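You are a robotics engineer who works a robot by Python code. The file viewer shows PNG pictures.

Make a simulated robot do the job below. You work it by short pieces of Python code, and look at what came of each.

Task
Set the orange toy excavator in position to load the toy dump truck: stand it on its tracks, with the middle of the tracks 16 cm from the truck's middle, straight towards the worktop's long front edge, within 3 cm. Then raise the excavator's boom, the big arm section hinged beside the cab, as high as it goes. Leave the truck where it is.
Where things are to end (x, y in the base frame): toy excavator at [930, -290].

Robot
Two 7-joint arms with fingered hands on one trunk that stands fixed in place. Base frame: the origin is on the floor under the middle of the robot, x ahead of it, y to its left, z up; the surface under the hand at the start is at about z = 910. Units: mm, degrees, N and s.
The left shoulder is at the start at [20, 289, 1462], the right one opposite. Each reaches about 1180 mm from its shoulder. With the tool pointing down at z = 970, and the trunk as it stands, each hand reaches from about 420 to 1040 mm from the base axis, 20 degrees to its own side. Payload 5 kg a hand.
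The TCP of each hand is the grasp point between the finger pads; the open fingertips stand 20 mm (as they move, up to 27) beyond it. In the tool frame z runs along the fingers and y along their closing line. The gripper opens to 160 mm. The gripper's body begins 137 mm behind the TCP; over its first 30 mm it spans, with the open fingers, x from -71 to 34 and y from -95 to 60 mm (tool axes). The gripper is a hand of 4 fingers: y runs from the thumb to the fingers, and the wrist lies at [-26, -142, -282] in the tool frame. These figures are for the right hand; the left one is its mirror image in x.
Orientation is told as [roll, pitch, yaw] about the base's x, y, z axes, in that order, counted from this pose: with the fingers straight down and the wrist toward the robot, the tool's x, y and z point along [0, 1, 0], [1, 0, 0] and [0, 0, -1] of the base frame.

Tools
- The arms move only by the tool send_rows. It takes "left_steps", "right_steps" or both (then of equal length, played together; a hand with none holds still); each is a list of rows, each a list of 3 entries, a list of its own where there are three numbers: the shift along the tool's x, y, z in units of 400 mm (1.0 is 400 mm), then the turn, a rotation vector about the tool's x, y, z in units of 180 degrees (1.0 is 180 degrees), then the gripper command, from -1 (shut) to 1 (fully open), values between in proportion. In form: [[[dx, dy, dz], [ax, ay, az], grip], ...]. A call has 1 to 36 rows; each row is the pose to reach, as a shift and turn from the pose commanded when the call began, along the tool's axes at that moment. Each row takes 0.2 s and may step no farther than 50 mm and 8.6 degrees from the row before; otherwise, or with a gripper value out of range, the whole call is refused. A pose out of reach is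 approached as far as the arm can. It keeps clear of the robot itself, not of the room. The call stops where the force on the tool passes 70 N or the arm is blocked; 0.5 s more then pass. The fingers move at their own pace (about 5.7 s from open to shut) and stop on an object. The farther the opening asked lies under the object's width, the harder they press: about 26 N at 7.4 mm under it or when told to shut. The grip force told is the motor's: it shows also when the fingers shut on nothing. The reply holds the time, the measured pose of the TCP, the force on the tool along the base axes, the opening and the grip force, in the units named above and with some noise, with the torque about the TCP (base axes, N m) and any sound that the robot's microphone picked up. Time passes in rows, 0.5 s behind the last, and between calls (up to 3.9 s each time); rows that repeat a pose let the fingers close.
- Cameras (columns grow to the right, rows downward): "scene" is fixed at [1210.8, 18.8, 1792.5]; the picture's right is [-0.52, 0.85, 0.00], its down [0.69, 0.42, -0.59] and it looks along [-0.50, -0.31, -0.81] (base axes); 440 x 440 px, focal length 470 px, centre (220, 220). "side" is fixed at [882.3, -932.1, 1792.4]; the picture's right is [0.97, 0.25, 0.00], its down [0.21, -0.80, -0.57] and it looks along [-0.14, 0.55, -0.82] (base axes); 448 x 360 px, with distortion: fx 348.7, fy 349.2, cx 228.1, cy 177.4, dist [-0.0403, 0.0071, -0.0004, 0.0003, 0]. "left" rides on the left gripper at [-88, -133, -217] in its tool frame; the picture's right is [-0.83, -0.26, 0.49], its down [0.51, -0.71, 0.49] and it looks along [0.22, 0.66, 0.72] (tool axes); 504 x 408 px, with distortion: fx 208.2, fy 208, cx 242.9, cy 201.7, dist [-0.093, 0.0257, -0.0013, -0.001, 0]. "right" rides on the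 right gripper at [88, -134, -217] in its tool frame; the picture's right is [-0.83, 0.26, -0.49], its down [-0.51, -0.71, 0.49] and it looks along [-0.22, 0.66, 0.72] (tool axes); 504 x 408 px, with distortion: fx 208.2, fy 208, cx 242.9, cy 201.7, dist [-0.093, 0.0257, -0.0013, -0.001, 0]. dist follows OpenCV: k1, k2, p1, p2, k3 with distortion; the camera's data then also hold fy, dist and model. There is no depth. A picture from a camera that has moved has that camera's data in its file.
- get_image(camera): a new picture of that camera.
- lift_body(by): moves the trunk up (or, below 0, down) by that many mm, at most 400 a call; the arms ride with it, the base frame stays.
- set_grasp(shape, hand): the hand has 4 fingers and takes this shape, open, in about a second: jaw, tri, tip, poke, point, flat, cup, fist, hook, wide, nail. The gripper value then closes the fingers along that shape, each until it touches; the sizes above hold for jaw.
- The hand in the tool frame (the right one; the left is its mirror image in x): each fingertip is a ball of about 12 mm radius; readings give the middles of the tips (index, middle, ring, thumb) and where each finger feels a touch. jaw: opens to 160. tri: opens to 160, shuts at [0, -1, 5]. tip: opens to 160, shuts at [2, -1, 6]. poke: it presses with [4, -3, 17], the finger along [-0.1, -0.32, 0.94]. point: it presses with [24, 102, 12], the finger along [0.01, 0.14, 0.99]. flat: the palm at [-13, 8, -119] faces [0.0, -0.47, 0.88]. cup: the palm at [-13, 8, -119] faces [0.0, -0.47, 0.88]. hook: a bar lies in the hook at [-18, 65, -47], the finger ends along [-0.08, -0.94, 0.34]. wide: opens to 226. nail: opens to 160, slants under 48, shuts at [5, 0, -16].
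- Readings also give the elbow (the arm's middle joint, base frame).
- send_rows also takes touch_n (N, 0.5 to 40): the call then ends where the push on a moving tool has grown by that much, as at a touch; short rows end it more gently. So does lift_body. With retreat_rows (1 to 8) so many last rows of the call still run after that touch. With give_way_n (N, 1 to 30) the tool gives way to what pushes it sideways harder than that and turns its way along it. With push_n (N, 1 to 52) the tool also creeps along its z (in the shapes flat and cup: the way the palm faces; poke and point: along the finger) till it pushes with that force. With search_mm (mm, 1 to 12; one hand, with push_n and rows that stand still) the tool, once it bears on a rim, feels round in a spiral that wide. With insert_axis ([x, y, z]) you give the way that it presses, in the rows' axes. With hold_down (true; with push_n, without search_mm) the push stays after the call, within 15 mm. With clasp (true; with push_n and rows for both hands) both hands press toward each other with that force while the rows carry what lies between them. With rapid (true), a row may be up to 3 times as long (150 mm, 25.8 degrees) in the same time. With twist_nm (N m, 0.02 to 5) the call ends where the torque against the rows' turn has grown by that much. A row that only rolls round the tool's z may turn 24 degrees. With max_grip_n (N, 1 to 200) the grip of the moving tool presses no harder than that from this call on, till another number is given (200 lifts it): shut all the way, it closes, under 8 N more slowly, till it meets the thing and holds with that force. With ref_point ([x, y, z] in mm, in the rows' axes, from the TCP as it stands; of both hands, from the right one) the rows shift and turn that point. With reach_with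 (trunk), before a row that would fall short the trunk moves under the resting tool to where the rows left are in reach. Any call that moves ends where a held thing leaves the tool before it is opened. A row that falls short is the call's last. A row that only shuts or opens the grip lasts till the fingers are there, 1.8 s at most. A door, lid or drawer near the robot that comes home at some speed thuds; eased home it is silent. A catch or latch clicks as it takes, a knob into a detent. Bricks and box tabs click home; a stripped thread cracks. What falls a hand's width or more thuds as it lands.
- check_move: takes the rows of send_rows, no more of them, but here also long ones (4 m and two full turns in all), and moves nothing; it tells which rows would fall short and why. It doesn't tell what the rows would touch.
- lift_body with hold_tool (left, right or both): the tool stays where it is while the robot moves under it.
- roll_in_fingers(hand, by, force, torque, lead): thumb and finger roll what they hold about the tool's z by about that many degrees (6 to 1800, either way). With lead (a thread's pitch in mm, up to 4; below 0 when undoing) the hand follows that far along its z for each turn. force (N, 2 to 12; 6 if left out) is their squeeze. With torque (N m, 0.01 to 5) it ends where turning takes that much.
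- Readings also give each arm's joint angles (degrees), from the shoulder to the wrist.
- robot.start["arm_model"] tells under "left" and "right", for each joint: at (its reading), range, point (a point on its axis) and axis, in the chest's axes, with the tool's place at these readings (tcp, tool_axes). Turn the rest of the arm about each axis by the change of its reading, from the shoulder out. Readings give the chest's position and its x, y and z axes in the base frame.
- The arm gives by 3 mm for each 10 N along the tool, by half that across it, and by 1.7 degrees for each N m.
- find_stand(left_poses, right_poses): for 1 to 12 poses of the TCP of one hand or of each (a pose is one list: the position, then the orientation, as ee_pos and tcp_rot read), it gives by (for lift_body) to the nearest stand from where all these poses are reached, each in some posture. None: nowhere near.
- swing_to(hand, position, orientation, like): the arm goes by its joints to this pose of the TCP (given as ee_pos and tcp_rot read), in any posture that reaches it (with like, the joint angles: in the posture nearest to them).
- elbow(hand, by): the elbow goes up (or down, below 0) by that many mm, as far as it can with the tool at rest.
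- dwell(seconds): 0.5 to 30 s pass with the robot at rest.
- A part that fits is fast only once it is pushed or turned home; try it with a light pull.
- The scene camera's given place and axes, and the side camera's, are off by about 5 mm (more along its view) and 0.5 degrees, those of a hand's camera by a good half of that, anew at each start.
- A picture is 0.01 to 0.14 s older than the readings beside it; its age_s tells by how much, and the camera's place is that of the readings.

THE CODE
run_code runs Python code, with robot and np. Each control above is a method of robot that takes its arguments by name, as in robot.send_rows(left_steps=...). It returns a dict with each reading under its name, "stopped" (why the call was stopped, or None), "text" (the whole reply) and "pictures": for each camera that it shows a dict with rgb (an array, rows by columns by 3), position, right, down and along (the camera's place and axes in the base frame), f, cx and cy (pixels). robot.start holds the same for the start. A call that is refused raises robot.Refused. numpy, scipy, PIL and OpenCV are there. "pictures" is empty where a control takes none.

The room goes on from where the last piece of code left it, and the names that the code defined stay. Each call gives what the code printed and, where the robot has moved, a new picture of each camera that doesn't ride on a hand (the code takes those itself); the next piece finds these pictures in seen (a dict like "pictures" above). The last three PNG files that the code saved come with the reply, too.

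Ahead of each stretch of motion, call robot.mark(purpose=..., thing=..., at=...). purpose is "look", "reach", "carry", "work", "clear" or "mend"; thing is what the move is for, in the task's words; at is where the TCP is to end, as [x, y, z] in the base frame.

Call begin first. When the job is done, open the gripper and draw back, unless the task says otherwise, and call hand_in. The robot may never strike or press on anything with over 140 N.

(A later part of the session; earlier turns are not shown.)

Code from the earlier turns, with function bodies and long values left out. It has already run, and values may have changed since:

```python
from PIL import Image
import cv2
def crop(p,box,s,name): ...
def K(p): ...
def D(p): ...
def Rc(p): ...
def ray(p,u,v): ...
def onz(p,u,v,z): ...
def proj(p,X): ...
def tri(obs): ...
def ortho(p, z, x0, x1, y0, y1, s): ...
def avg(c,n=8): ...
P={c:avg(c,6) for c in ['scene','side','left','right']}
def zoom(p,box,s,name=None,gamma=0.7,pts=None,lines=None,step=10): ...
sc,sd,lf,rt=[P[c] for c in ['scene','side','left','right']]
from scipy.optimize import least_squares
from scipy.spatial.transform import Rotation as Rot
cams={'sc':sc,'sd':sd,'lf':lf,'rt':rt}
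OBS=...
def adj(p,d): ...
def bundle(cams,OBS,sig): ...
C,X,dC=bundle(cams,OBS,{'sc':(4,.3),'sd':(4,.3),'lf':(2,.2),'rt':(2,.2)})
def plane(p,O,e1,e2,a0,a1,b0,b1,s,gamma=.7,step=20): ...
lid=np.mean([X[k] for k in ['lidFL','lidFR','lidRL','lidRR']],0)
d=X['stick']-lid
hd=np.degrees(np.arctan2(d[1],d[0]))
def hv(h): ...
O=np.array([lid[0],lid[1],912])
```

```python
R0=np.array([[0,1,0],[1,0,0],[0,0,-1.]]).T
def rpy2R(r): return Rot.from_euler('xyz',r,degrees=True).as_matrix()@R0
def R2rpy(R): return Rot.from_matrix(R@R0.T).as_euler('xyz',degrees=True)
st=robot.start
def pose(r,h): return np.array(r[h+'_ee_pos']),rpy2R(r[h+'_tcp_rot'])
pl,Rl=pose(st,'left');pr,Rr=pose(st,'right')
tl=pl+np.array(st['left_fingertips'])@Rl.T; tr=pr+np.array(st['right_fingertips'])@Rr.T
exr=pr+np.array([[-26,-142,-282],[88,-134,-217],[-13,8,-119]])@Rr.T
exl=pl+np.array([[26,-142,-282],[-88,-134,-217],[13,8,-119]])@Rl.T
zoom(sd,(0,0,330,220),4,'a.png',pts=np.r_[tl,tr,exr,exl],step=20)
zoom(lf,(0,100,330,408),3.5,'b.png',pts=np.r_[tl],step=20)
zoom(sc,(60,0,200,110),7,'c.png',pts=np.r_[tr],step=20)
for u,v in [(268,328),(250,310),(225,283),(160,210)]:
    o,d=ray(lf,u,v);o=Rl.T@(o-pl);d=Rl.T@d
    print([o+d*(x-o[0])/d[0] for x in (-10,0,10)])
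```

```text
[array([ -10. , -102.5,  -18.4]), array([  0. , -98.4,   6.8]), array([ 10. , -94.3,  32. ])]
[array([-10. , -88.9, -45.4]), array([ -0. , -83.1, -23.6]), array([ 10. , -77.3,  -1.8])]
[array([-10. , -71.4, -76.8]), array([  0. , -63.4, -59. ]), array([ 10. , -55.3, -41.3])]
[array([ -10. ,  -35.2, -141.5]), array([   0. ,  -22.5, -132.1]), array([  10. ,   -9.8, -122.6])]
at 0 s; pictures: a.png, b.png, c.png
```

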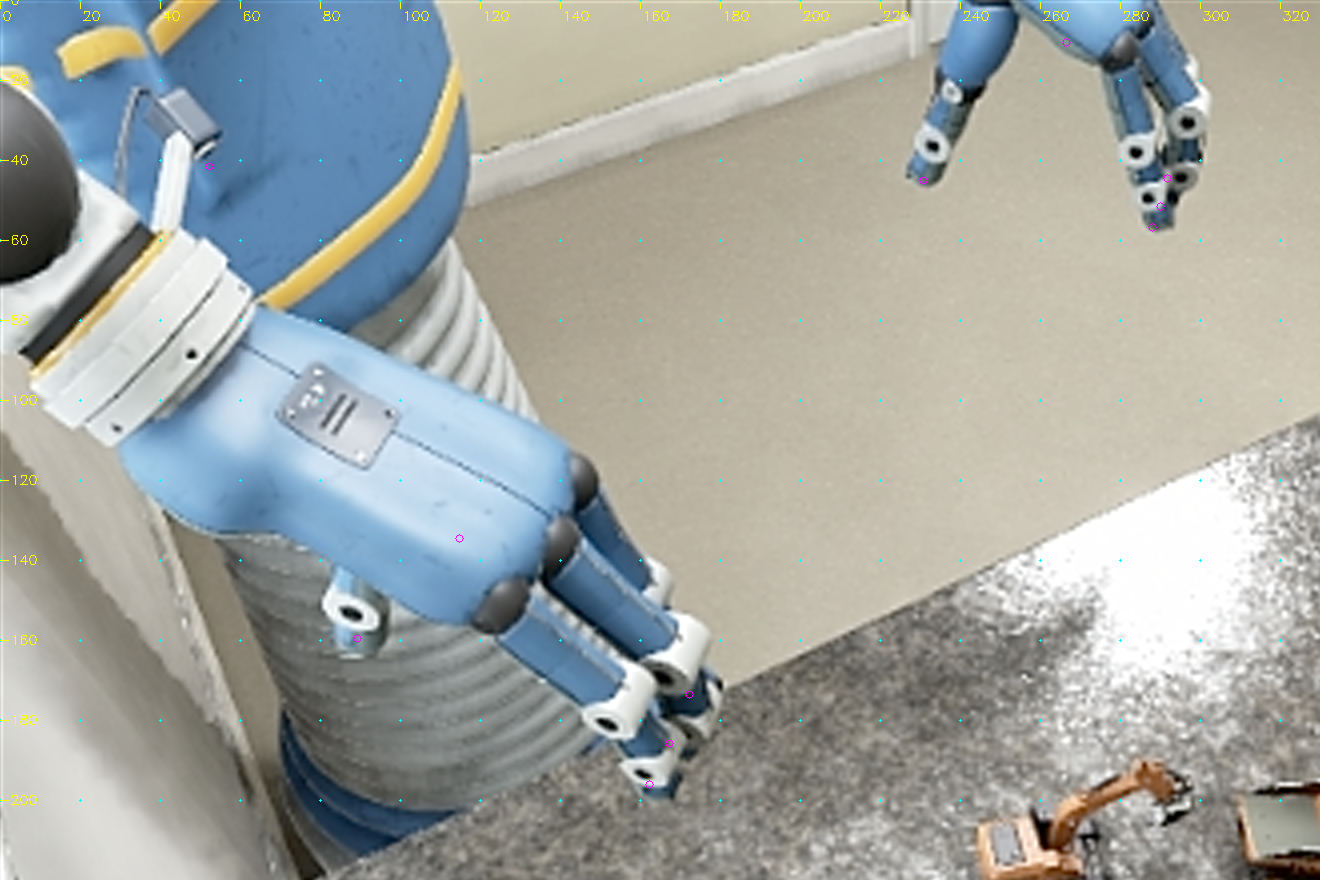

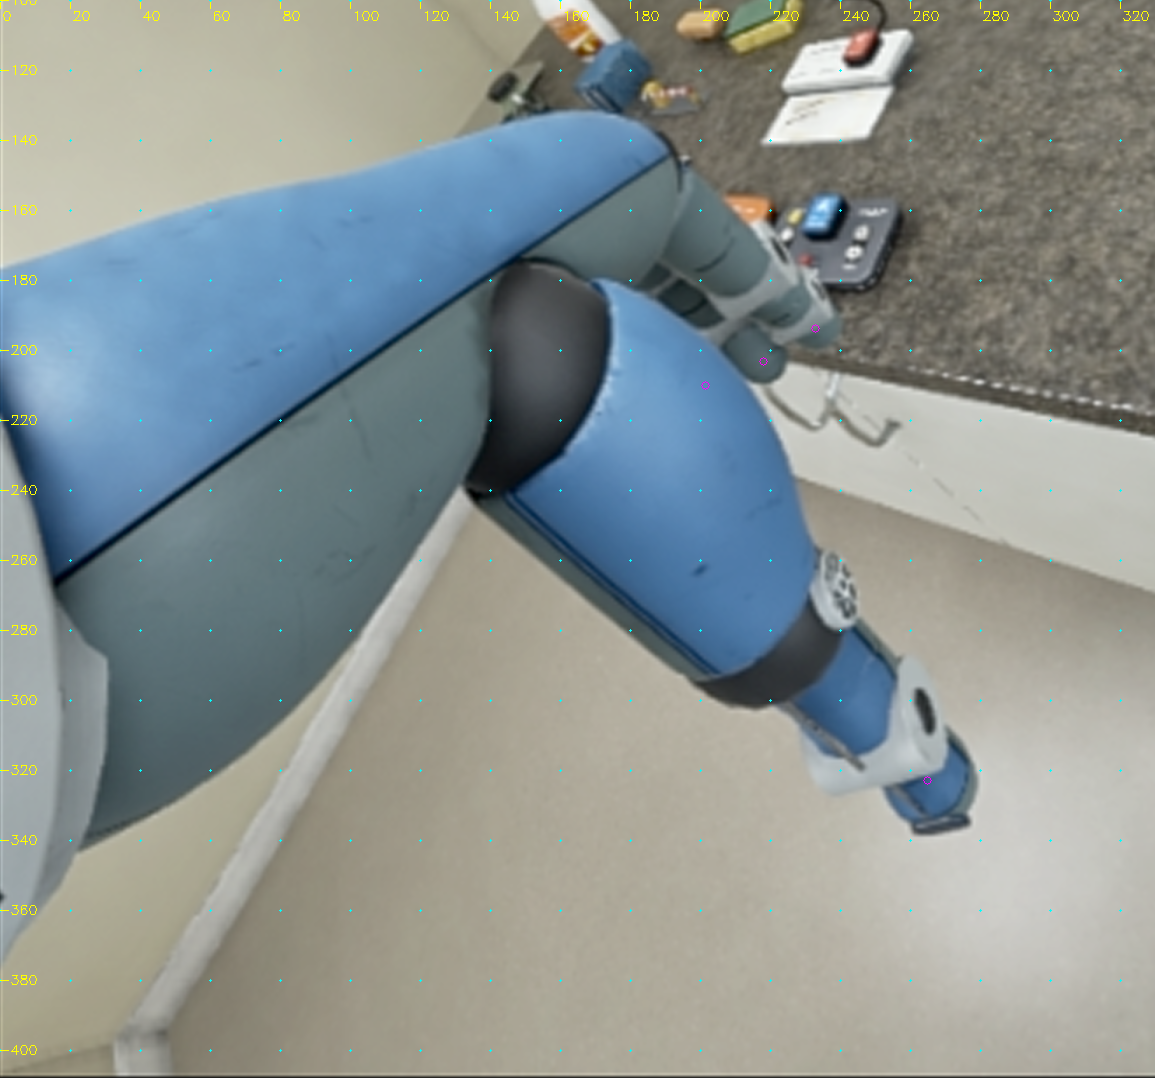

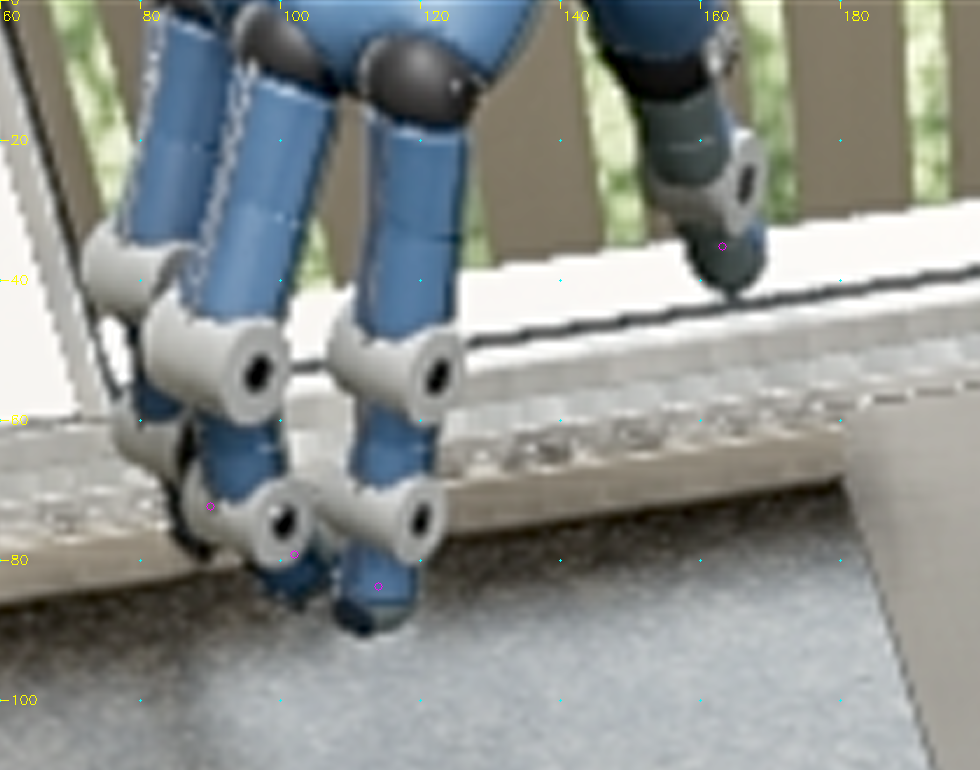

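```python
zoom(sc,(0,170,100,285),8,'a.png',gamma=.45)
zoom(sd,(225,232,320,325),9,'b.png',gamma=.5)
HD=24.5
O=np.array([823.4,-470.5,912])
def loc(X,O=O,h=HD): d=np.array(X)-O; return np.array([d@hv(h),d@hv(h+90),d[...,2]]).T
b1=tri([(C['sc'],80,196),(C['sd'],236.7,241.7)]);b2=tri([(C['sc'],35.5,254.5),(C['sd'],305,249)])
print(b1,b2,loc(b1[0]),loc(b2[0]))
print(loc(onz(C['sc'],87.5,218,912)),loc(onz(C['sc'],45,274,912)))
# truck
th=np.degrees(np.arctan2(*(X['truckCL']+X['truckCR']-X['truckRL']-X['truckRR'])[1::-1]));print('truck heading',th)
rear=(X['truckRL']+X['truckRR'])/2
fr=onz(C['sd'],349,199.5,978);print(rear,fr,(fr-rear)@hv(th))
mid=rear+hv(th)*((fr-rear)@hv(th))/2;print(mid,mid+160*hv(134.9))
# finger joints of right hand
for n,o in {'midPIP':[(sc,96,52),(sd,170,164)],'ringPIP':[(sc,79,38),(sd,155,175)],'idxPIP':[(sc,117,52),(sd,162,148)],'idxMCP':[(sc,120,11),(sd,144,121)]}.items():
    Xj,e=tri(o);print(n,Rr.T@(Xj-pr),e)
```

```text
(array([ 808.5, -582.2,  994.4]), [np.float64(0.3), np.float64(0.3)]) (array([ 972.3, -558.1,  993.9]), [np.float64(2.6), np.float64(2.6)]) [-59.9 -95.4  82.4] [  99.2 -141.5   81.9]
[-60.9 -97.7   0. ] [  95.7 -145.9    0. ]
truck heading 18.013933667939337
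[ 977.8 -420.6  967.4] [1073.8 -378.5  978. ] 104.40349756270484
[1027.4 -404.5  967.4] [ 914.5 -291.2  967.4]
midPIP [-10.  101.3 -62.1] [np.float64(2.9), np.float64(2.9)]
ringPIP [-51.4  92.8 -75.9] [np.float64(0.9), np.float64(0.9)]
idxPIP [ 21.4  75.6 -60.9] [np.float64(0.2), np.float64(0.2)]
idxMCP [  23.    50.7 -128.9] [np.float64(1.0), np.float64(1.0)]
at 0 s; pictures: a.png, b.png
```

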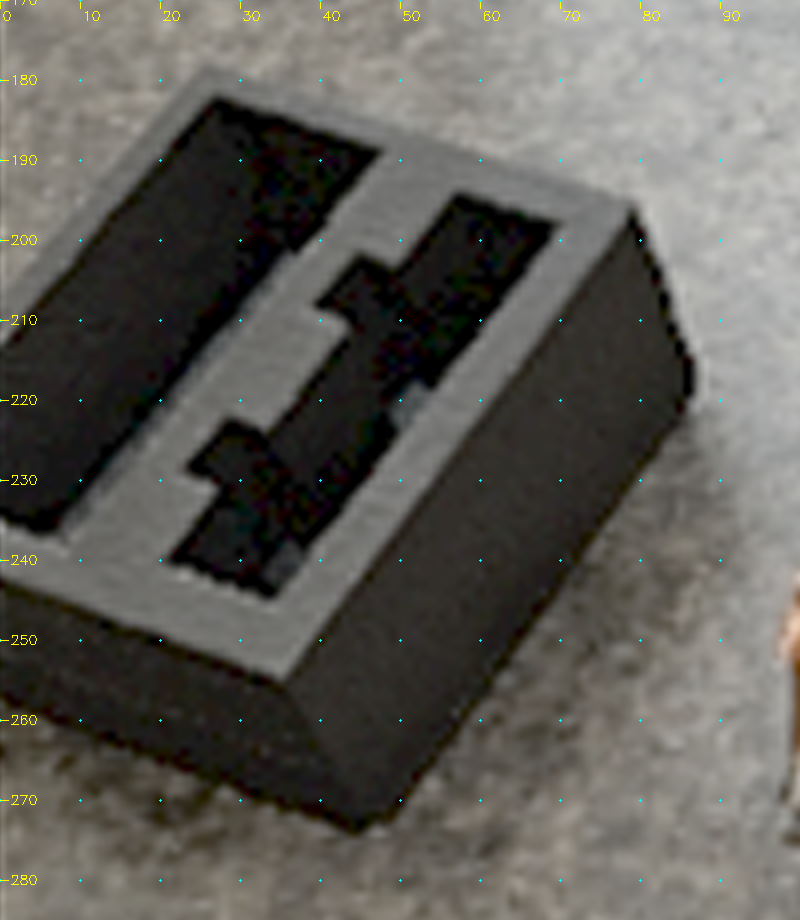

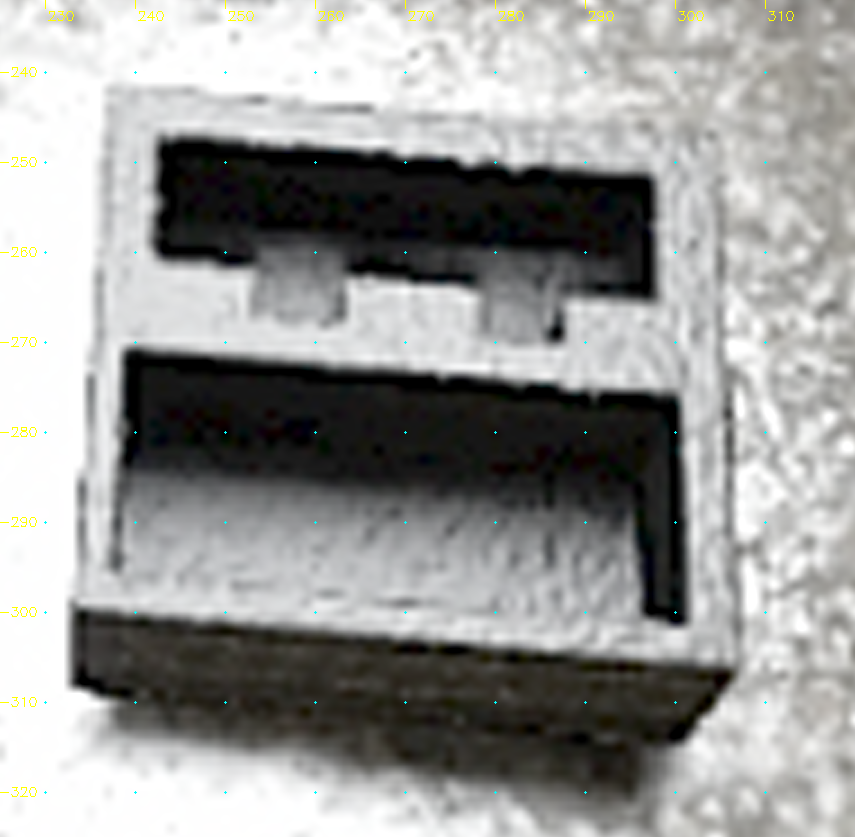

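```python
Z=np.array([0,0,1.])
def Rgrasp(h,th):
    t=np.radians(th); z=hv(h)*np.sin(t)-Z*np.cos(t); y=hv(h-90); return np.c_[np.cross(y,z),y,z]
def seg(a,b,ra,rb,n=5): return [(*(np.array(a)+(np.array(b)-np.array(a))*t),ra+(rb-ra)*t) for t in np.linspace(0,1,n)]
def hand(w,left=False):
    y=w/2+12.5;k=w/160;S=[]
    for xm,xt,zt in [(23,11,6),(-12,-19,6),(-50,-48,0)]:
        pip=((xm+xt)/2,55+35*k,-62);dip=(xt,y+20*(1-k),-22)
        S+=seg((xm,48,-127),pip,17,15)+seg(pip,dip,15,15,3)+seg(dip,(xt,y,zt),15,12,3)
        S+=seg((xm,48,-127),(-26+(xm+13)*.8,-55,-175),19,30)
    S+=seg((-26,-75,-195),(-26,-142,-282),55,55)
    S+=seg((88,-140,-225),(95,-165,-250),22,22,2)+seg((90,-155,-240),(20,-110,-240),10,10)
    S+=seg((5,-25,-130),(2,-40-22*k,-60),24,19)+seg((2,-40-22*k,-60),(0,-y,4),16,12)
    S=np.array(S,float)
    if left:S[:,0]*=-1
    return S
def place(S,p,R): return np.c_[p+S[:,:3]@R.T,S[:,3]]
def clear(A,B): 
    d=np.linalg.norm(A[:,None,:3]-B[None,:,:3],axis=2)-A[:,None,3]-B[None,:,3]; return d.min()
def Rleft(h,yaw,pitch,roll):
    # tool z: heading h-90+yaw, pitched down; roll 0 = fingers on top, 90 = fingers toward toy's front
    hh=h-90+yaw;t=np.radians(pitch);z=hv(hh)*np.cos(t)-Z*np.sin(t);up=hv(hh)*np.sin(t)+Z*np.cos(t);lft=hv(hh+90)
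    r=np.radians(roll);y=up*np.cos(r)+lft*np.sin(r);return np.c_[np.cross(y,z),y,z]
def arc(a,hh,phi,H=(35,40)):
    c,s=np.cos(np.radians(phi)),np.sin(np.radians(phi));x,y=a-H[0],hh-H[1];return H[0]+x*c-y*s,H[1]+x*s+y*c
TM=np.array([924,-290,912.])
res=[]
for h in (45,52):
  O2=TM-30*hv(h)
  for th in (20,25):
    RH=place(hand(46),O2+10*hv(h)+41*Z,Rgrasp(h,th))
    for w in (100,160):
      LH=hand(w,True)
      for yaw in (-30,-20,-10,0,10):
        for pitch in (0,10,20,30):
          for roll in (0,30,45,60,75,90):
            R=Rleft(h,yaw,pitch,roll);cl=1e9;zmin=1e9
            for phi in (0,20,40):
                a,hh=arc(74,68,phi);t=O2+a*hv(h)+hh*Z;p=t-R@np.array([0,-w/2-13,4])
                L=place(LH,p,R);cl=min(cl,clear(L,RH))
                over=(L[:,0]-L[:,1]+L[:,3]*1.41)>947
                zmin=min(zmin,(L[over,2]-L[over,3]).min()-912)
                if phi==0: wr=p+R@np.array([26,-142,-282]);dist=np.linalg.norm(wr[:2]-[20,289]);wz=wr[2]
            td=R@np.array([0,-(w/2+13)+40+22*w/160,64]);td/=np.linalg.norm(td)
            res.append((h,th,w,yaw,pitch,roll,cl,zmin,dist,wz,np.degrees(np.arcsin(td@hv(h))),np.degrees(np.arcsin(td[2]))))
res=np.array(res);g=res[(res[:,7]>15)&(res[:,6]>0)&(res[:,8]<845)]
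np.set_printoptions(linewidth=150,threshold=100000)
print(g[np.argsort(-g[:,6])][:70])
```

```text
[[  52.    25.   160.     0.    10.    45.    37.    34.1  788.4  977.4  -18.   -27.4]
 [  45.    25.   160.     0.    10.    45.    37.    34.1  800.3  977.4  -18.   -27.4]
 [  52.    25.   160.     0.    10.    60.    37.    29.8  787.4  983.4  -22.2  -21.8]
 [  45.    25.   160.     0.    10.    60.    37.    29.8  797.2  983.4  -22.2  -21.8]
 [  52.    25.   160.     0.    10.    30.    37.    39.6  790.5  975.1  -12.6  -31.9]
 [  45.    25.   160.     0.    10.    30.    37.    29.1  804.7  975.1  -12.6  -31.9]
 [  52.    25.   160.     0.    10.    75.    37.    25.9  787.5  992.4  -24.9  -15.5]
 [  45.    25.   160.     0.    10.    75.    37.    25.9  795.4  992.4  -24.9  -15.5]
 [  52.    25.   160.     0.    20.    60.    36.9   56.2  792.4 1033.6  -22.2  -30.8]
 [  45.    25.   160.     0.    20.    60.    36.9   56.2  801.9 1033.6  -22.2  -30.8]
 [  52.    25.   160.   -10.    10.    45.    36.9   34.1  799.8  977.4  -26.6  -27.4]
 [  45.    25.   160.   -10.    10.    45.    36.9   26.2  819.6  977.4  -26.6  -27.4]
 [  52.    25.   160.     0.    20.    45.    36.9   56.3  792.4 1028.   -18.   -36.7]
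 [  45.    25.   160.     0.    20.    45.    36.9   56.3  804.1 1028.   -18.   -36.7]
 [  52.    25.   160.   -10.    10.    30.    36.9   39.6  805.1  975.1  -20.9  -31.9]
 [  45.    25.   160.   -10.    10.    30.    36.9   29.1  826.9  975.1  -20.9  -31.9]
 [  52.    25.   160.   -10.    10.    60.    36.9   29.8  795.7  983.4  -31.3  -21.8]
 [  45.    25.   160.   -10.    10.    60.    36.9   25.3  813.5  983.4  -31.3  -21.8]
 [  52.    25.   160.     0.    20.    30.    36.9   56.4  794.  1025.7  -12.6  -41.5]
 [  45.    25.   160.     0.    20.    30.    36.9   56.4  808.  1025.7  -12.6  -41.5]
 [  52.    25.   160.   -10.    10.    75.    36.9   25.9  793.1  992.4  -34.4  -15.5]
 [  45.    25.   160.   -10.    10.    75.    36.9   25.9  809.2  992.4  -34.4  -15.5]
 [  52.    25.   160.   -20.    10.    30.    36.9   29.1  830.5  975.1  -29.   -31.9]
 [  52.    25.   160.   -10.    20.    60.    36.9   56.2  800.4 1033.6  -30.4  -30.8]
 [  52.    25.   100.   -10.    20.    60.    36.9   53.8  786.2 1019.5  -16.2  -23.9]
 [  45.    25.   100.   -10.    20.    60.    36.9   53.8  800.2 1019.5  -16.2  -23.9]
 [  45.    25.   160.   -10.    20.    60.    36.9   56.2  817.8 1033.6  -30.4  -30.8]
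 [  52.    25.   160.   -20.    10.    45.    36.9   26.2  822.3  977.4  -35.1  -27.4]
 [  52.    25.   100.   -10.    20.    45.    36.9   52.1  788.7 1008.   -14.8  -25.7]
 [  45.    25.   100.   -10.    20.    45.    36.9   52.1  805.7 1008.   -14.8  -25.7]
 [  52.    25.   160.   -10.    20.    45.    36.9   56.3  803.5 1028.   -25.6  -36.7]
 [  45.    25.   160.   -10.    20.    45.    36.9   56.3  822.9 1028.   -25.6  -36.7]
 [  52.    25.   100.   -10.    20.    75.    36.9   44.3  786.8 1035.   -17.2  -21.9]
 [  45.    25.   100.   -10.    20.    75.    36.9   44.3  798.3 1035.   -17.2  -21.9]
 [  52.    25.   160.   -10.    20.    30.    36.9   56.4  808.4 1025.7  -19.8  -41.5]
 [  45.    25.   160.   -10.    20.    30.    36.9   56.4  829.9 1025.7  -19.8  -41.5]
 [  52.    25.   100.   -20.    10.    60.    36.9   15.   798.6  968.6  -26.5  -14. ]
 [  52.    25.   160.   -20.    10.    60.    36.9   25.3  815.5  983.4  -40.2  -21.8]
 [  45.    25.   160.   -20.    10.    60.    36.9   25.3  840.4  983.4  -40.2  -21.8]
 [  52.    25.   160.     0.    30.    30.    36.8   56.4  806.1 1075.   -12.6  -51. ]
 [  45.    25.   160.     0.    30.    30.    36.8   56.4  819.6 1075.   -12.6  -51. ]
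 [  52.    20.   160.     0.    10.    60.    36.8   29.8  787.4  983.4  -22.2  -21.8]
 [  45.    20.   160.     0.    10.    60.    36.8   29.8  797.2  983.4  -22.2  -21.8]
 [  52.    25.   100.   -20.    20.    45.    36.8   52.1  807.3 1008.   -23.7  -25.7]
 [  52.    25.   160.   -20.    20.    45.    36.8   56.3  825.5 1028.   -32.9  -36.7]
 [  45.    25.   100.   -20.    20.    45.    36.8   48.4  831.7 1008.   -23.7  -25.7]
 [  52.    25.   100.   -10.    30.    45.    36.8   56.3  797.4 1058.7  -13.9  -35.6]
 [  45.    25.   100.   -10.    30.    45.    36.8   56.3  813.7 1058.7  -13.9  -35.6]
 [  52.    25.   160.   -10.    30.    45.    36.8   56.3  815.2 1077.1  -24.3  -45.8]
 [  45.    25.   160.   -10.    30.    45.    36.8   56.3  833.7 1077.1  -24.3  -45.8]
 [  52.    25.   100.   -20.    10.    75.    36.8   18.2  793.1  984.8  -27.5  -12. ]
 [  52.    25.   160.   -20.    10.    75.    36.8   25.9  810.4  992.4  -43.8  -15.5]
 [  45.    25.   160.   -20.    10.    75.    36.8   25.9  833.8  992.4  -43.8  -15.5]
 [  45.    25.   100.   -20.    10.    75.    36.8   18.2  813.1  984.8  -27.5  -12. ]
 [  52.    25.   100.   -20.    20.    30.    36.8   52.9  817.3 1001.3  -21.8  -27.1]
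 [  45.    25.   100.   -20.    20.    30.    36.8   46.7  844.4 1001.3  -21.8  -27.1]
 [  52.    25.   160.   -20.    20.    30.    36.8   56.4  833.4 1025.7  -26.7  -41.5]
 [  52.    25.   160.   -20.    20.    60.    36.8   56.2  819.6 1033.6  -38.2  -30.8]
 [  52.    25.   100.   -20.    20.    60.    36.8   53.8  800.6 1019.5  -25.2  -23.9]
 [  45.    25.   100.   -20.    20.    60.    36.8   53.4  822.4 1019.5  -25.2  -23.9]
 [  45.    25.   160.   -20.    20.    60.    36.8   56.2  844.  1033.6  -38.2  -30.8]
 [  45.    25.   100.   -20.    20.    75.    36.8   44.3  817.  1035.   -26.3  -21.9]
 [  45.    25.   160.   -20.    20.    75.    36.8   56.1  838.6 1042.3  -42.2  -24.4]
 [  52.    25.   100.   -20.    20.    75.    36.8   44.3  797.5 1035.   -26.3  -21.9]
 [  52.    25.   160.   -20.    20.    75.    36.8   56.1  815.8 1042.3  -42.2  -24.4]
 [  52.    20.   160.     0.    10.    75.    36.8   25.9  787.5  992.4  -24.9  -15.5]
 [  45.    20.   160.     0.    10.    75.    36.8   25.9  795.4  992.4  -24.9  -15.5]
 [  52.    25.   160.   -10.    30.    30.    36.8   56.4  819.6 1075.   -18.5  -51. ]
 [  52.    25.   100.   -10.    30.    30.    36.8   56.4  801.8 1052.5  -12.   -37. ]
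 [  45.    25.   160.   -10.    30.    30.    36.8   56.4  840.3 1075.   -18.5  -51. ]]
at 0 s; pictures: none, as the robot has not moved
```

```python
print([onz(sc,u,v,0) for u,v in [(235,230),(310,218)]])
HF=50;TH=20
Rg=Rgrasp(HD,TH);pg=O+10*hv(HD)+41*Z
O2=TM-30*hv(HF);Rp=Rgrasp(HF,TH);pp=O2+10*hv(HF)+41*Z
RL=Rleft(HF,0,15,60);w=100
lp=[]
for phi in (0,20,40):
    a,hh=arc(74,68,phi);t=O2+a*hv(HF)+hh*Z;p=t-RL@np.array([0,-w/2-13,4])+hv(HF-90)*10
    lp.append([*p,*R2rpy(RL)])
print(np.array(lp))
f=lambda L:[[float(x) for x in r] for r in L]
print(robot.find_stand(left_poses=f(lp),right_poses=f([[*pg,*R2rpy(Rg)],[*pp,*R2rpy(Rp)],[*pp,*R2rpy(Rp)]]))['text'])
def rows_from(p0,R0_,path):
    return [[(R0_.T@(p-p0)/400).tolist(),(Rot.from_matrix(R0_.T@R).as_rotvec()/np.pi).tolist(),float(g)] for p,R,g in path]
def ease(t): return t*t*(3-2*t)
def line(p0,Ra,p1,Rb,g0,g1,n,e=ease,bump=None):
    rv=Rot.from_matrix(Ra.T@Rb).as_rotvec();out=[]
    for i in range(1,n+1):
        s=e(i/n);p=p0+(p1-p0)*s
        if bump is not None:p=p+np.array(bump)*4*s*(1-s)
        out.append((p,Ra@Rot.from_rotvec(rv*s).as_matrix(),g1))
    return out
gv=lambda w:w/80-1
p1=pg.copy();p1[2]=1225;p1-=hv(HD)*20
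rows=rows_from(pr,Rr,line(pr,Rr,p1,Rg,1,gv(76),16))
print(robot.check_move(right_steps=rows)['text'])
zoom(rt,(250,200,504,408),4,'a.png',step=20)
```

```text
[array([ 102.3, -573.4,    0. ]), array([-142.4, -304.6,    0. ])]
[[ 998.3 -223.7 1011.5  -72.8  -28.9   41.5]
 [ 990.6 -232.8 1023.1  -72.8  -28.9   41.5]
 [ 980.9 -244.5 1030.   -72.8  -28.9   41.5]]
by: -400.0
every row is in reach
right fingertips at the last pose, as now bent (base frame): [[861.0, -551.0, 1227.0], [836.0, -564.0, 1215.0], [810.0, -577.0, 1211.0], [775.0, -388.0, 1224.0]]
at 0 s; pictures: scene, side, a.png
```

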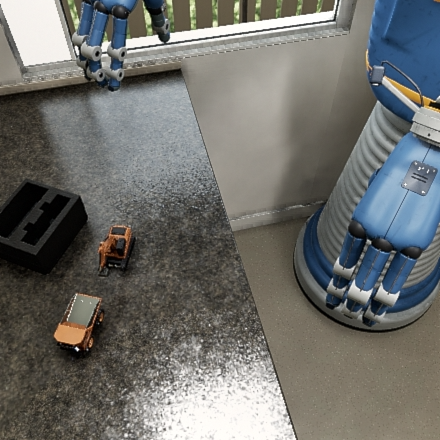

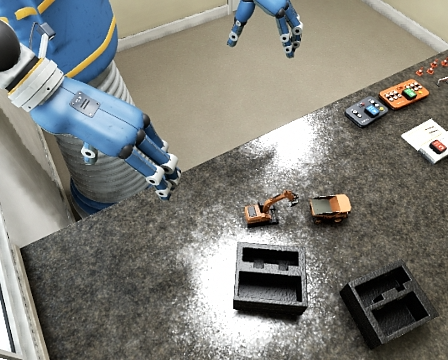

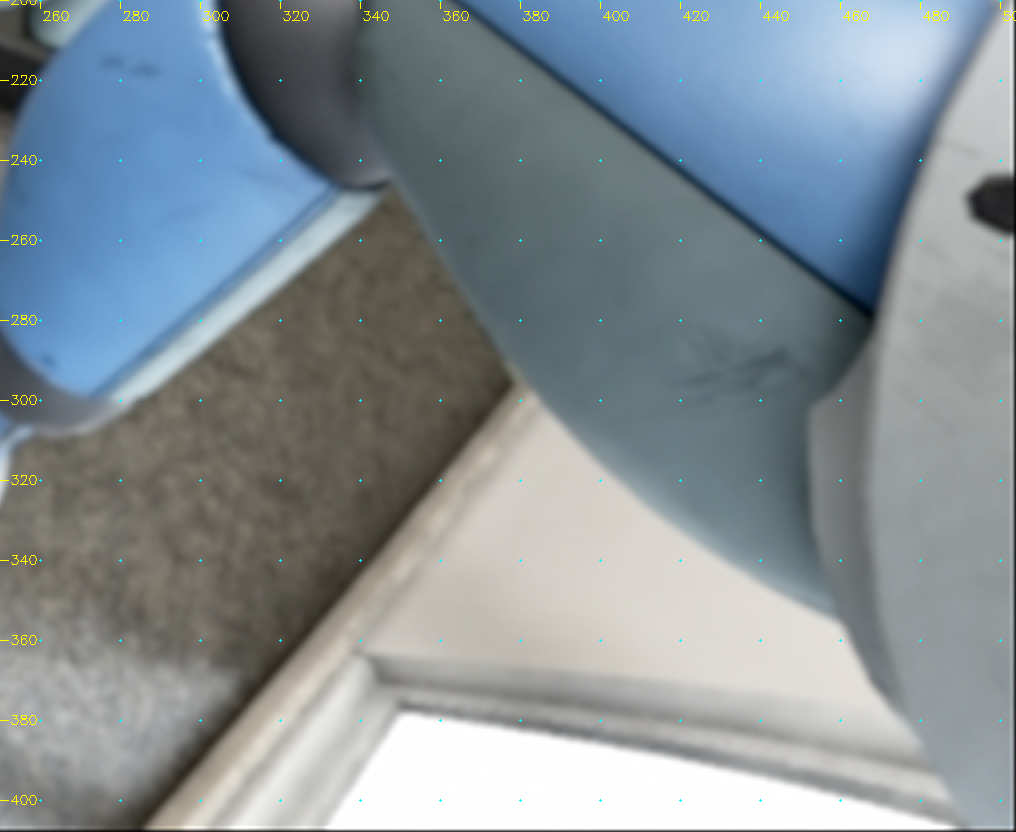

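```python
def lposes(HF,yaw,pitch,roll,w,phis=(0,20,40)):
    O2=TM-30*hv(HF);RL=Rleft(HF,yaw,pitch,roll);lp=[]
    for phi in phis:
        a,hh=arc(74,68,phi);t=O2+a*hv(HF)+hh*Z;p=t-RL@np.array([0,-w/2-13,4])+hv(HF-90)*10
        lp.append([*p,*R2rpy(RL)])
    wr=np.array(lp[0][:3])+RL@[26,-142,-282]
    return f(lp),wr
for args in [(50,0,15,60,100),(53,5,20,70,100),(53,5,20,80,100),(53,5,25,80,100),(53,10,20,60,100),(53,10,15,75,140),(60,0,20,70,100)]:
    lp,wr=lposes(*args)
    print(args,wr,round(np.linalg.norm(wr[:2]-[20,289])),robot.find_stand(left_poses=lp)['text'])
print(robot.find_stand(right_poses=f([[*pg,*R2rpy(Rg)],[*pp,*R2rpy(Rp)]]))['text'])
AM=st['arm_model']
def fk(hand_,q,chest,cax=np.array(st['chest axes']).T):
    m=AM[hand_];R=np.eye(3);t=np.zeros(3);pts=[]
    for i in range(7):
        P_=np.array(m['point'][i]);pts.append(R@P_+t)
        Ri=Rot.from_rotvec(np.array(m['axis'][i])*np.radians(q[i]-m['at'][i])).as_matrix()
        t=t+R@(P_-Ri@P_);R=R@Ri
    return chest+cax@(R@m['tcp']+t),cax@R@np.array(m['tool_axes']).T,chest+np.array(pts)@cax.T
def ik(hand_,p,R,q0,chest,wq=0.02):
    rg=np.array(AM[hand_]['range'])
    def r(q):
        a,B,_=fk(hand_,q,chest);return np.r_[a-p,300*Rot.from_matrix(B@R.T).as_rotvec(),wq*(q-q0)]
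    s=least_squares(r,np.clip(q0,rg[:,0]+.1,rg[:,1]-.1),bounds=(rg[:,0],rg[:,1]));return s.x,np.linalg.norm(s.fun[:6])
ch=np.array(st['chest position'])
print(fk('left',AM['left']['at'],ch)[0],fk('right',AM['right']['at'],ch)[0])
q=np.array(AM['right']['at'])
for p,R,g in line(pr,Rr,p1,Rg,1,0,8):
    q,e=ik('right',p,R,q,ch);print(q,round(e,1),fk('right',q,ch)[2][3])
for dz in (-200,-300,-400):
    lp,wr=lposes(53,5,20,70,100);q=np.array(AM['left']['at'])
    for p,R,g in line(pl+[0,0,dz],Rl,np.array(lp[0][:3]),rpy2R(lp[0][3:]),1,0,12):
        q,e=ik('left',p,R,q,ch+[0,0,dz])
    print(dz,q,round(e,1),fk('left',q,ch+[0,0,dz])[2][3])
```

```text
(50, 0, 15, 60, 100) [ 700.4 -117.3  994.1] 792 by: -400.0
(53, 5, 20, 70, 100) [ 681.  -164.6 1029.5] 802 by: -400.0
(53, 5, 20, 80, 100) [ 680.3 -173.5 1040.9] 806 by: -400.0
(53, 5, 25, 80, 100) [ 685.7 -176.9 1065.2] 813 by: -400.0
(53, 10, 20, 60, 100) [ 674.9 -178.6 1019.5] 805 by: -400.0
(53, 10, 15, 75, 140) [ 680.2 -175.5 1015. ] 807 by: -400.0
(60, 0, 20, 70, 100) [ 674.  -170.3 1029.5] 799 by: -400.0
by: -200.0
[ 732.1    6.2 1138.2] [ 565.  -565.5 1214.5]
[162.2  35.2 -21.6 115.9 -37.2  -1.8  -0.6] 0.0 [ 159.4 -557.9 1793.4]
[157.7  29.6 -20.5 115.2 -30.7   2.5   5.3] 0.0 [ 194.7 -521.3 1804. ]
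[152.2  21.9 -19.3 113.7 -20.8   6.2  13.4] 0.0 [ 239.5 -467.7 1810.1]
[146.8  13.2 -18.6 110.8  -9.3   7.2  22.7] 0.0 [ 283.7 -402.9 1806.3]
[141.7   4.2 -19.4 106.4   2.    4.8  32.6] 0.0 [ 320.8 -334.1 1791.1]
[137.   -4.  -21.9 101.2  11.3  -0.3  41.9] 0.0 [ 347.9 -271.7 1766.8]
[133.1  -9.8 -25.2  96.5  17.1  -5.7  49.4] 0.0 [ 364.1 -228.4 1742.2]
[131.5 -11.9 -26.8  94.6  19.1  -8.1  52.3] 0.0 [ 369.7 -212.9 1731.2]
-200 [ 83.1 -18.1  55.1  38.5  11.5  57.6  -0.7] 0.0 [ 429.9  122.  1192.1]
-300 [ 93.6 -14.9  57.1  48.6  18.8  60.3  -4.8] 0.0 [ 444.2  145.  1169.9]
-400 [102.8 -13.6  58.4  52.4  27.1  59.9  -9.5] 0.0 [ 440.4  154.5 1138.8]
at 0 s; pictures: scene, side
```

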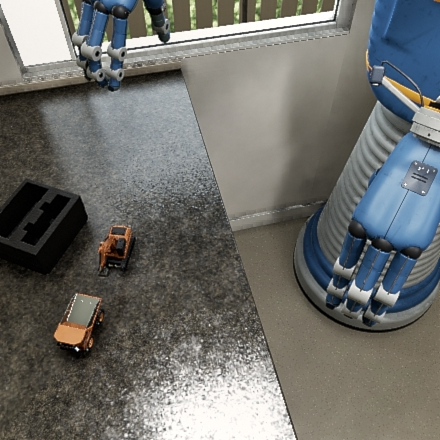

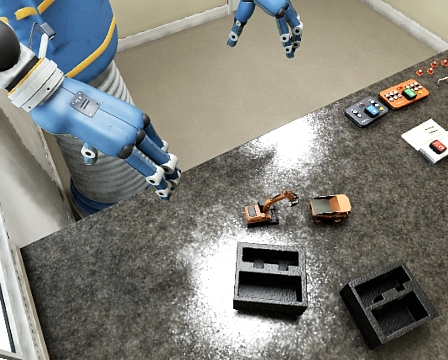

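```python
HF=52
O2=TM-30*hv(HF);Rp=Rgrasp(HF,TH);pp=O2+10*hv(HF)+41*Z
for dz in (0,200,250,300):
    u=Z*dz
    rp=line(pr,Rr,pg+u+80*Z,Rg,1,0,4)+[(pg+u,Rg,0),(pg+u+30*Z,Rg,0),(pp+u+30*Z,Rp,0),(pp+u,Rp,0)]
    print(dz,'R',robot.check_move(right_steps=rows_from(pr,Rr,rp))['text'].split('\n')[0][:300])
    if dz==0: continue
    for args in [(52,0,18,65,100),(52,-10,18,60,100)]:
        lp,wr=lposes(*args);RL=rpy2R(lp[0][3:])
        l=[(pl,Rl,1)]*8+line(pl,Rl,np.array(lp[0][:3])+u-80*RL[:,2],RL,1,0,6)+[(np.array(x[:3])+u,RL,0) for x in lp]
        r_=rp+[rp[-1]]*(len(l)-len(rp))
        print(dz,args,robot.check_move(left_steps=rows_from(pl,Rl,l),right_steps=rows_from(pr,Rr,r_))['text'][:500])
```

```text
0 R every row is in reach
200 R every row is in reach
200 (52, 0, 18, 65, 100) every row is in reach
left fingertips at the last pose, as now bent (base frame): [[1042.0, -190.0, 1272.0], [1044.0, -175.0, 1246.0], [1042.0, -157.0, 1223.0], [919.0, -300.0, 1189.0]]
right fingertips at the last pose, as now bent (base frame): [[990.0, -351.0, 1155.0], [973.0, -374.0, 1144.0], [956.0, -398.0, 1139.0], [838.0, -247.0, 1153.0]]
200 (52, -10, 18, 60, 100) every row is in reach
left fingertips at the last pose, as now bent (base frame): [[1053.0, -217.0, 1283.0], [1060.0, -201.0, 1258.0], [1063.0, -181.0, 1236.0], [917.0, -295.0, 1186.0]]
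right fingertips at the last pose, as now bent (base frame): [[990.0, -351.0, 1155.0], [973.0, -374.0, 1144.0], [956.0, -398.0, 1139.0], [838.0, -247.0, 1153.0]]
250 R every row is in reach
250 (52, 0, 18, 65, 100) every row is in reach
left fingertips at the last pose, as now bent (base frame): [[1042.0, -190.0, 1322.0], [1044.0, -175.0, 1296.0], [1042.0, -156.0, 1273.0], [919.0, -300.0, 1239.0]]
right fingertips at the last pose, as now bent (base frame): [[989.0, -351.0, 1205.0], [973.0, -374.0, 1194.0], [956.0, -398.0, 1189.0], [838.0, -247.0, 1203.0]]
250 (52, -10, 18, 60, 100) every row is in reach
left fingertips at the last pose, as now bent (base frame): [[1053.0, -217.0, 1333.0], [1060.0, -201.0, 1308.0], [1063.0, -181.0, 1286.0], [917.0, -295.0, 1236.0]]
right fingertips at the last pose, as now bent (base frame): [[989.0, -351.0, 1205.0], [973.0, -374.0, 1194.0], [956.0, -398.0, 1189.0], [838.0, -247.0, 1203.0]]
300 R every row is in reach
300 (52, 0, 18, 65, 100) every row is in reach
left fingertips at the last pose, as now bent (base frame): [[1042.0, -190.0, 1372.0], [1044.0, -175.0, 1346.0], [1042.0, -156.0, 1323.0], [919.0, -300.0, 1289.0]]
right fingertips at the last pose, as now bent (base frame): [[989.0, -351.0, 1255.0], [973.0, -374.0, 1244.0], [956.0, -397.0, 1239.0], [837.0, -247.0, 1253.0]]
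300 (52, -10, 18, 60, 100) every row is in reach
left fingertips at the last pose, as now bent (base frame): [[1053.0, -217.0, 1383.0], [1060.0, -201.0, 1358.0], [1063.0, -181.0, 1336.0], [916.0, -295.0, 1286.0]]
right fingertips at the last pose, as now bent (base frame): [[989.0, -351.0, 1255.0], [973.0, -374.0, 1244.0], [956.0, -397.0, 1239.0], [837.0, -247.0, 1253.0]]
at 0 s; pictures: scene, side
```

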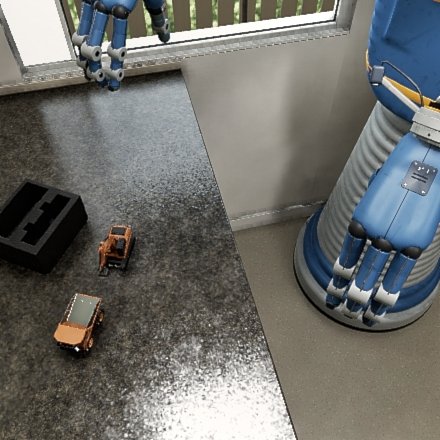

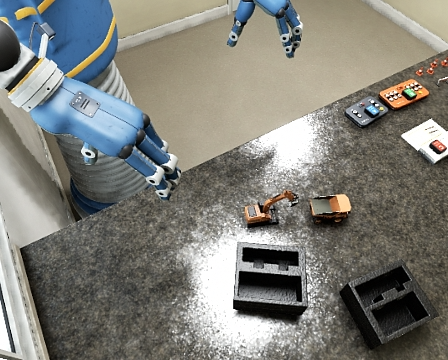

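```python
cmd={'right':(pr.copy(),Rr.copy()),'left':(pl.copy(),Rl.copy())}
def brief(r,hs=('right',)):
    print('t',r['t'],'stopped',r['stopped'])
    for h in hs:
        print(h,{k[len(h)+1:]:v for k,v in r.items() if k.startswith(h+'_')})
    ex={k:v for k,v in r.items() if not k.startswith(('left_','right_')) and k not in('t','stopped','text','pictures','chest axes')}
    print(ex)
def go(h,path,**kw):
    global last
    rows=rows_from(*cmd[h],path)
    last=robot.send_rows(**{h+'_steps':rows},**kw)
    cmd[h]=pose(last,h) if last['stopped'] else (path[-1][0].copy(),path[-1][1].copy())
    brief(last,(h,));return last
p1=pg-hv(HD)*12;p1[2]=1258
robot.mark(purpose='reach',thing='toy excavator',at=[float(x) for x in pg])
r=go('right',line(pr,Rr,p1,Rg,1,gv(76),15))
```

```text
t 4.5 stopped None
right {'ee_pos': [819.0, -470.7, 1261.9], 'tcp_rot': [20.2, -0.2, -65.4], 'contact_force': [0.3, 0.1, 0.7], 'torque': [-0.04, 0.01, 0.01], 'grip_width': 75.7, 'grasp_force': 0.1, 'shape': 'jaw', 'fingertips': [[10.3, 49.4, 6.2], [-18.7, 49.8, 5.7], [-48.0, 51.4, 0.4], [0.2, -51.6, 4.5]], 'joint angles': [136.0, -13.0, -26.9, 96.2, 19.1, -10.2, 51.4], 'elbow': [347.7, -206.1, 1755.0]}
{"right joints allow a turn about the tool's z of": [100.0, -180.0], 'trunk travel left (down, up)': [-464.0, 226.0], 'chest position': [11.9, -2.0, 1460.5]}
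at 4 s; pictures: scene, side
```

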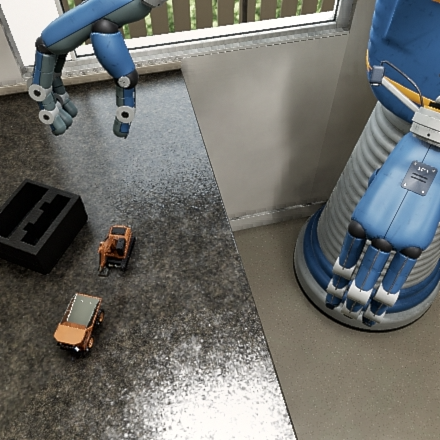

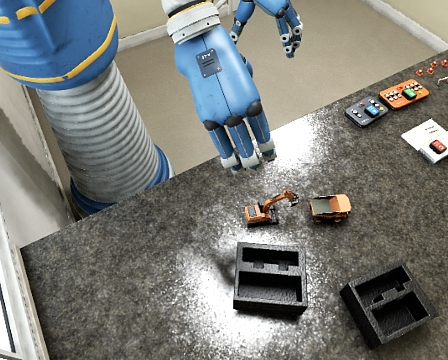

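```python
def W(a,l,h,O_=None,H=None):
    O_=O if O_ is None else O_;H=HD if H is None else H
    return O_+a*hv(H)+l*hv(H+90)+h*Z
def model(O_=None,H=None,phi=0):
    w=lambda *x:W(*x,O_=O_,H=H)
    L=[[w(8.5,15,51),w(8.5,-15,51),w(-8.5,-15,51),w(-8.5,15,51),w(8.5,15,51)],
       [w(-13,25,0),w(74,25,0),w(74,-25,0),w(-13,-25,0),w(-13,25,0)],
       [w(-18,23,25),w(52,23,25),w(52,23,38),w(20,23,46),w(-14,23,46),w(-18,23,25)]]
    b=[arc(a,h,phi) for a,h in [(35,40),(42,84),(88,106),(82,129),(88,106),(107,78),(122,70),(103,50)]]
    L.append([w(a,0,h) for a,h in b]);return L
r1=avg('right',5)
zoom(r1,(0,0,504,408),2,'a.png',step=50,lines=model())
u,v=proj(r1,W(40,0,50))[0];zoom(r1,(int(u)-55,int(v)-55,int(u)+55,int(v)+55),9,'b.png',lines=model())
```

```text
at 4 s; pictures: a.png, b.png
```

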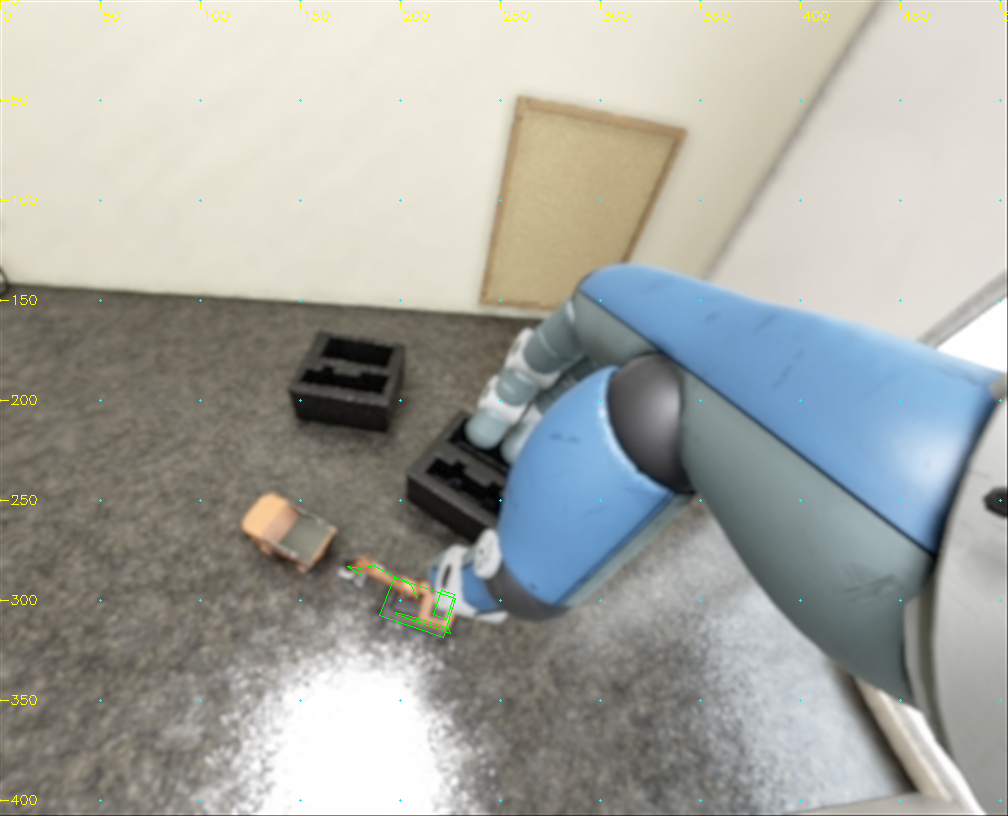

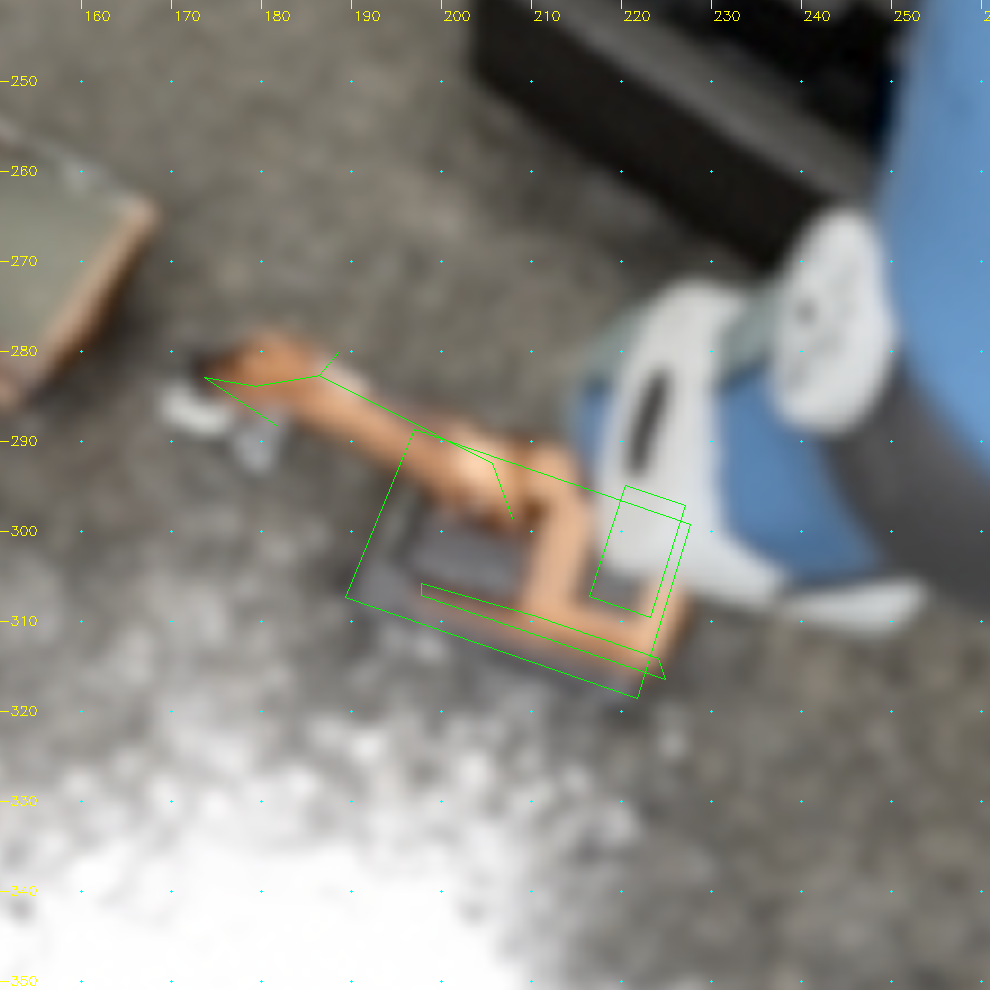

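```python
r=robot.lift_body(by=-230,hold_tool='left');brief(r,('right','left'));last=r
r2=avg('right',5);l2=avg('left',5)
u,v=proj(r2,W(40,0,50))[0];zoom(r2,(int(u)-90,int(v)-70,int(u)+70,int(v)+60),7,'a.png',lines=model())
tr=pose(r,'right')[0]+np.array(r['right_fingertips'])@pose(r,'right')[1].T
s2=avg('scene',4);d2=avg('side',4)
zoom(s2,(50,150,190,290),7,'b.png',lines=model(),pts=tr)
zoom(d2,(200,140,340,250),7,'c.png',lines=model(),pts=tr)
print(loc(tr))
```

```text
t 8.5 stopped None
right {'ee_pos': [818.9, -470.3, 1030.6], 'tcp_rot': [20.2, 0.0, -65.4], 'contact_force': [0.1, -0.5, -0.5], 'torque': [0.0, -0.04, 0.04], 'grip_width': 75.7, 'grasp_force': 0.0, 'shape': 'jaw', 'fingertips': [[10.3, 49.4, 6.2], [-18.7, 49.8, 5.7], [-48.0, 51.4, 0.4], [0.2, -51.6, 4.5]], 'joint angles': [135.7, -12.9, -27.0, 95.7, 18.9, -10.5, 51.7], 'elbow': [349.1, -204.2, 1522.2]}
left {'ee_pos': [741.3, 3.9, 1132.2], 'tcp_rot': [0.1, 0.1, 0.1], 'contact_force': [-0.2, 0.0, -0.1], 'torque': [0.03, -0.01, 0.02], 'grip_width': 159.2, 'grasp_force': 0.1, 'shape': 'jaw', 'fingertips': [[-10.6, 91.1, 5.0], [19.2, 92.3, 6.2], [48.1, 93.4, 0.4], [0.2, -93.4, 3.4]], 'joint angles': [135.3, 11.3, 52.8, 91.3, 98.7, 54.6, -105.4], 'elbow': [349.0, 349.8, 1532.2]}
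{'trunk travel left (down, up)': [-234.0, 456.0], 'chest position': [10.3, -1.2, 1231.0]}
[[  7.9 -47.3 116.3]
 [-19.5 -47.8 106.8]
 [-48.8 -49.4 101.7]
 [ -2.4  53.7 114.4]]
at 8 s; pictures: scene, side, a.png, b.png, c.png
```

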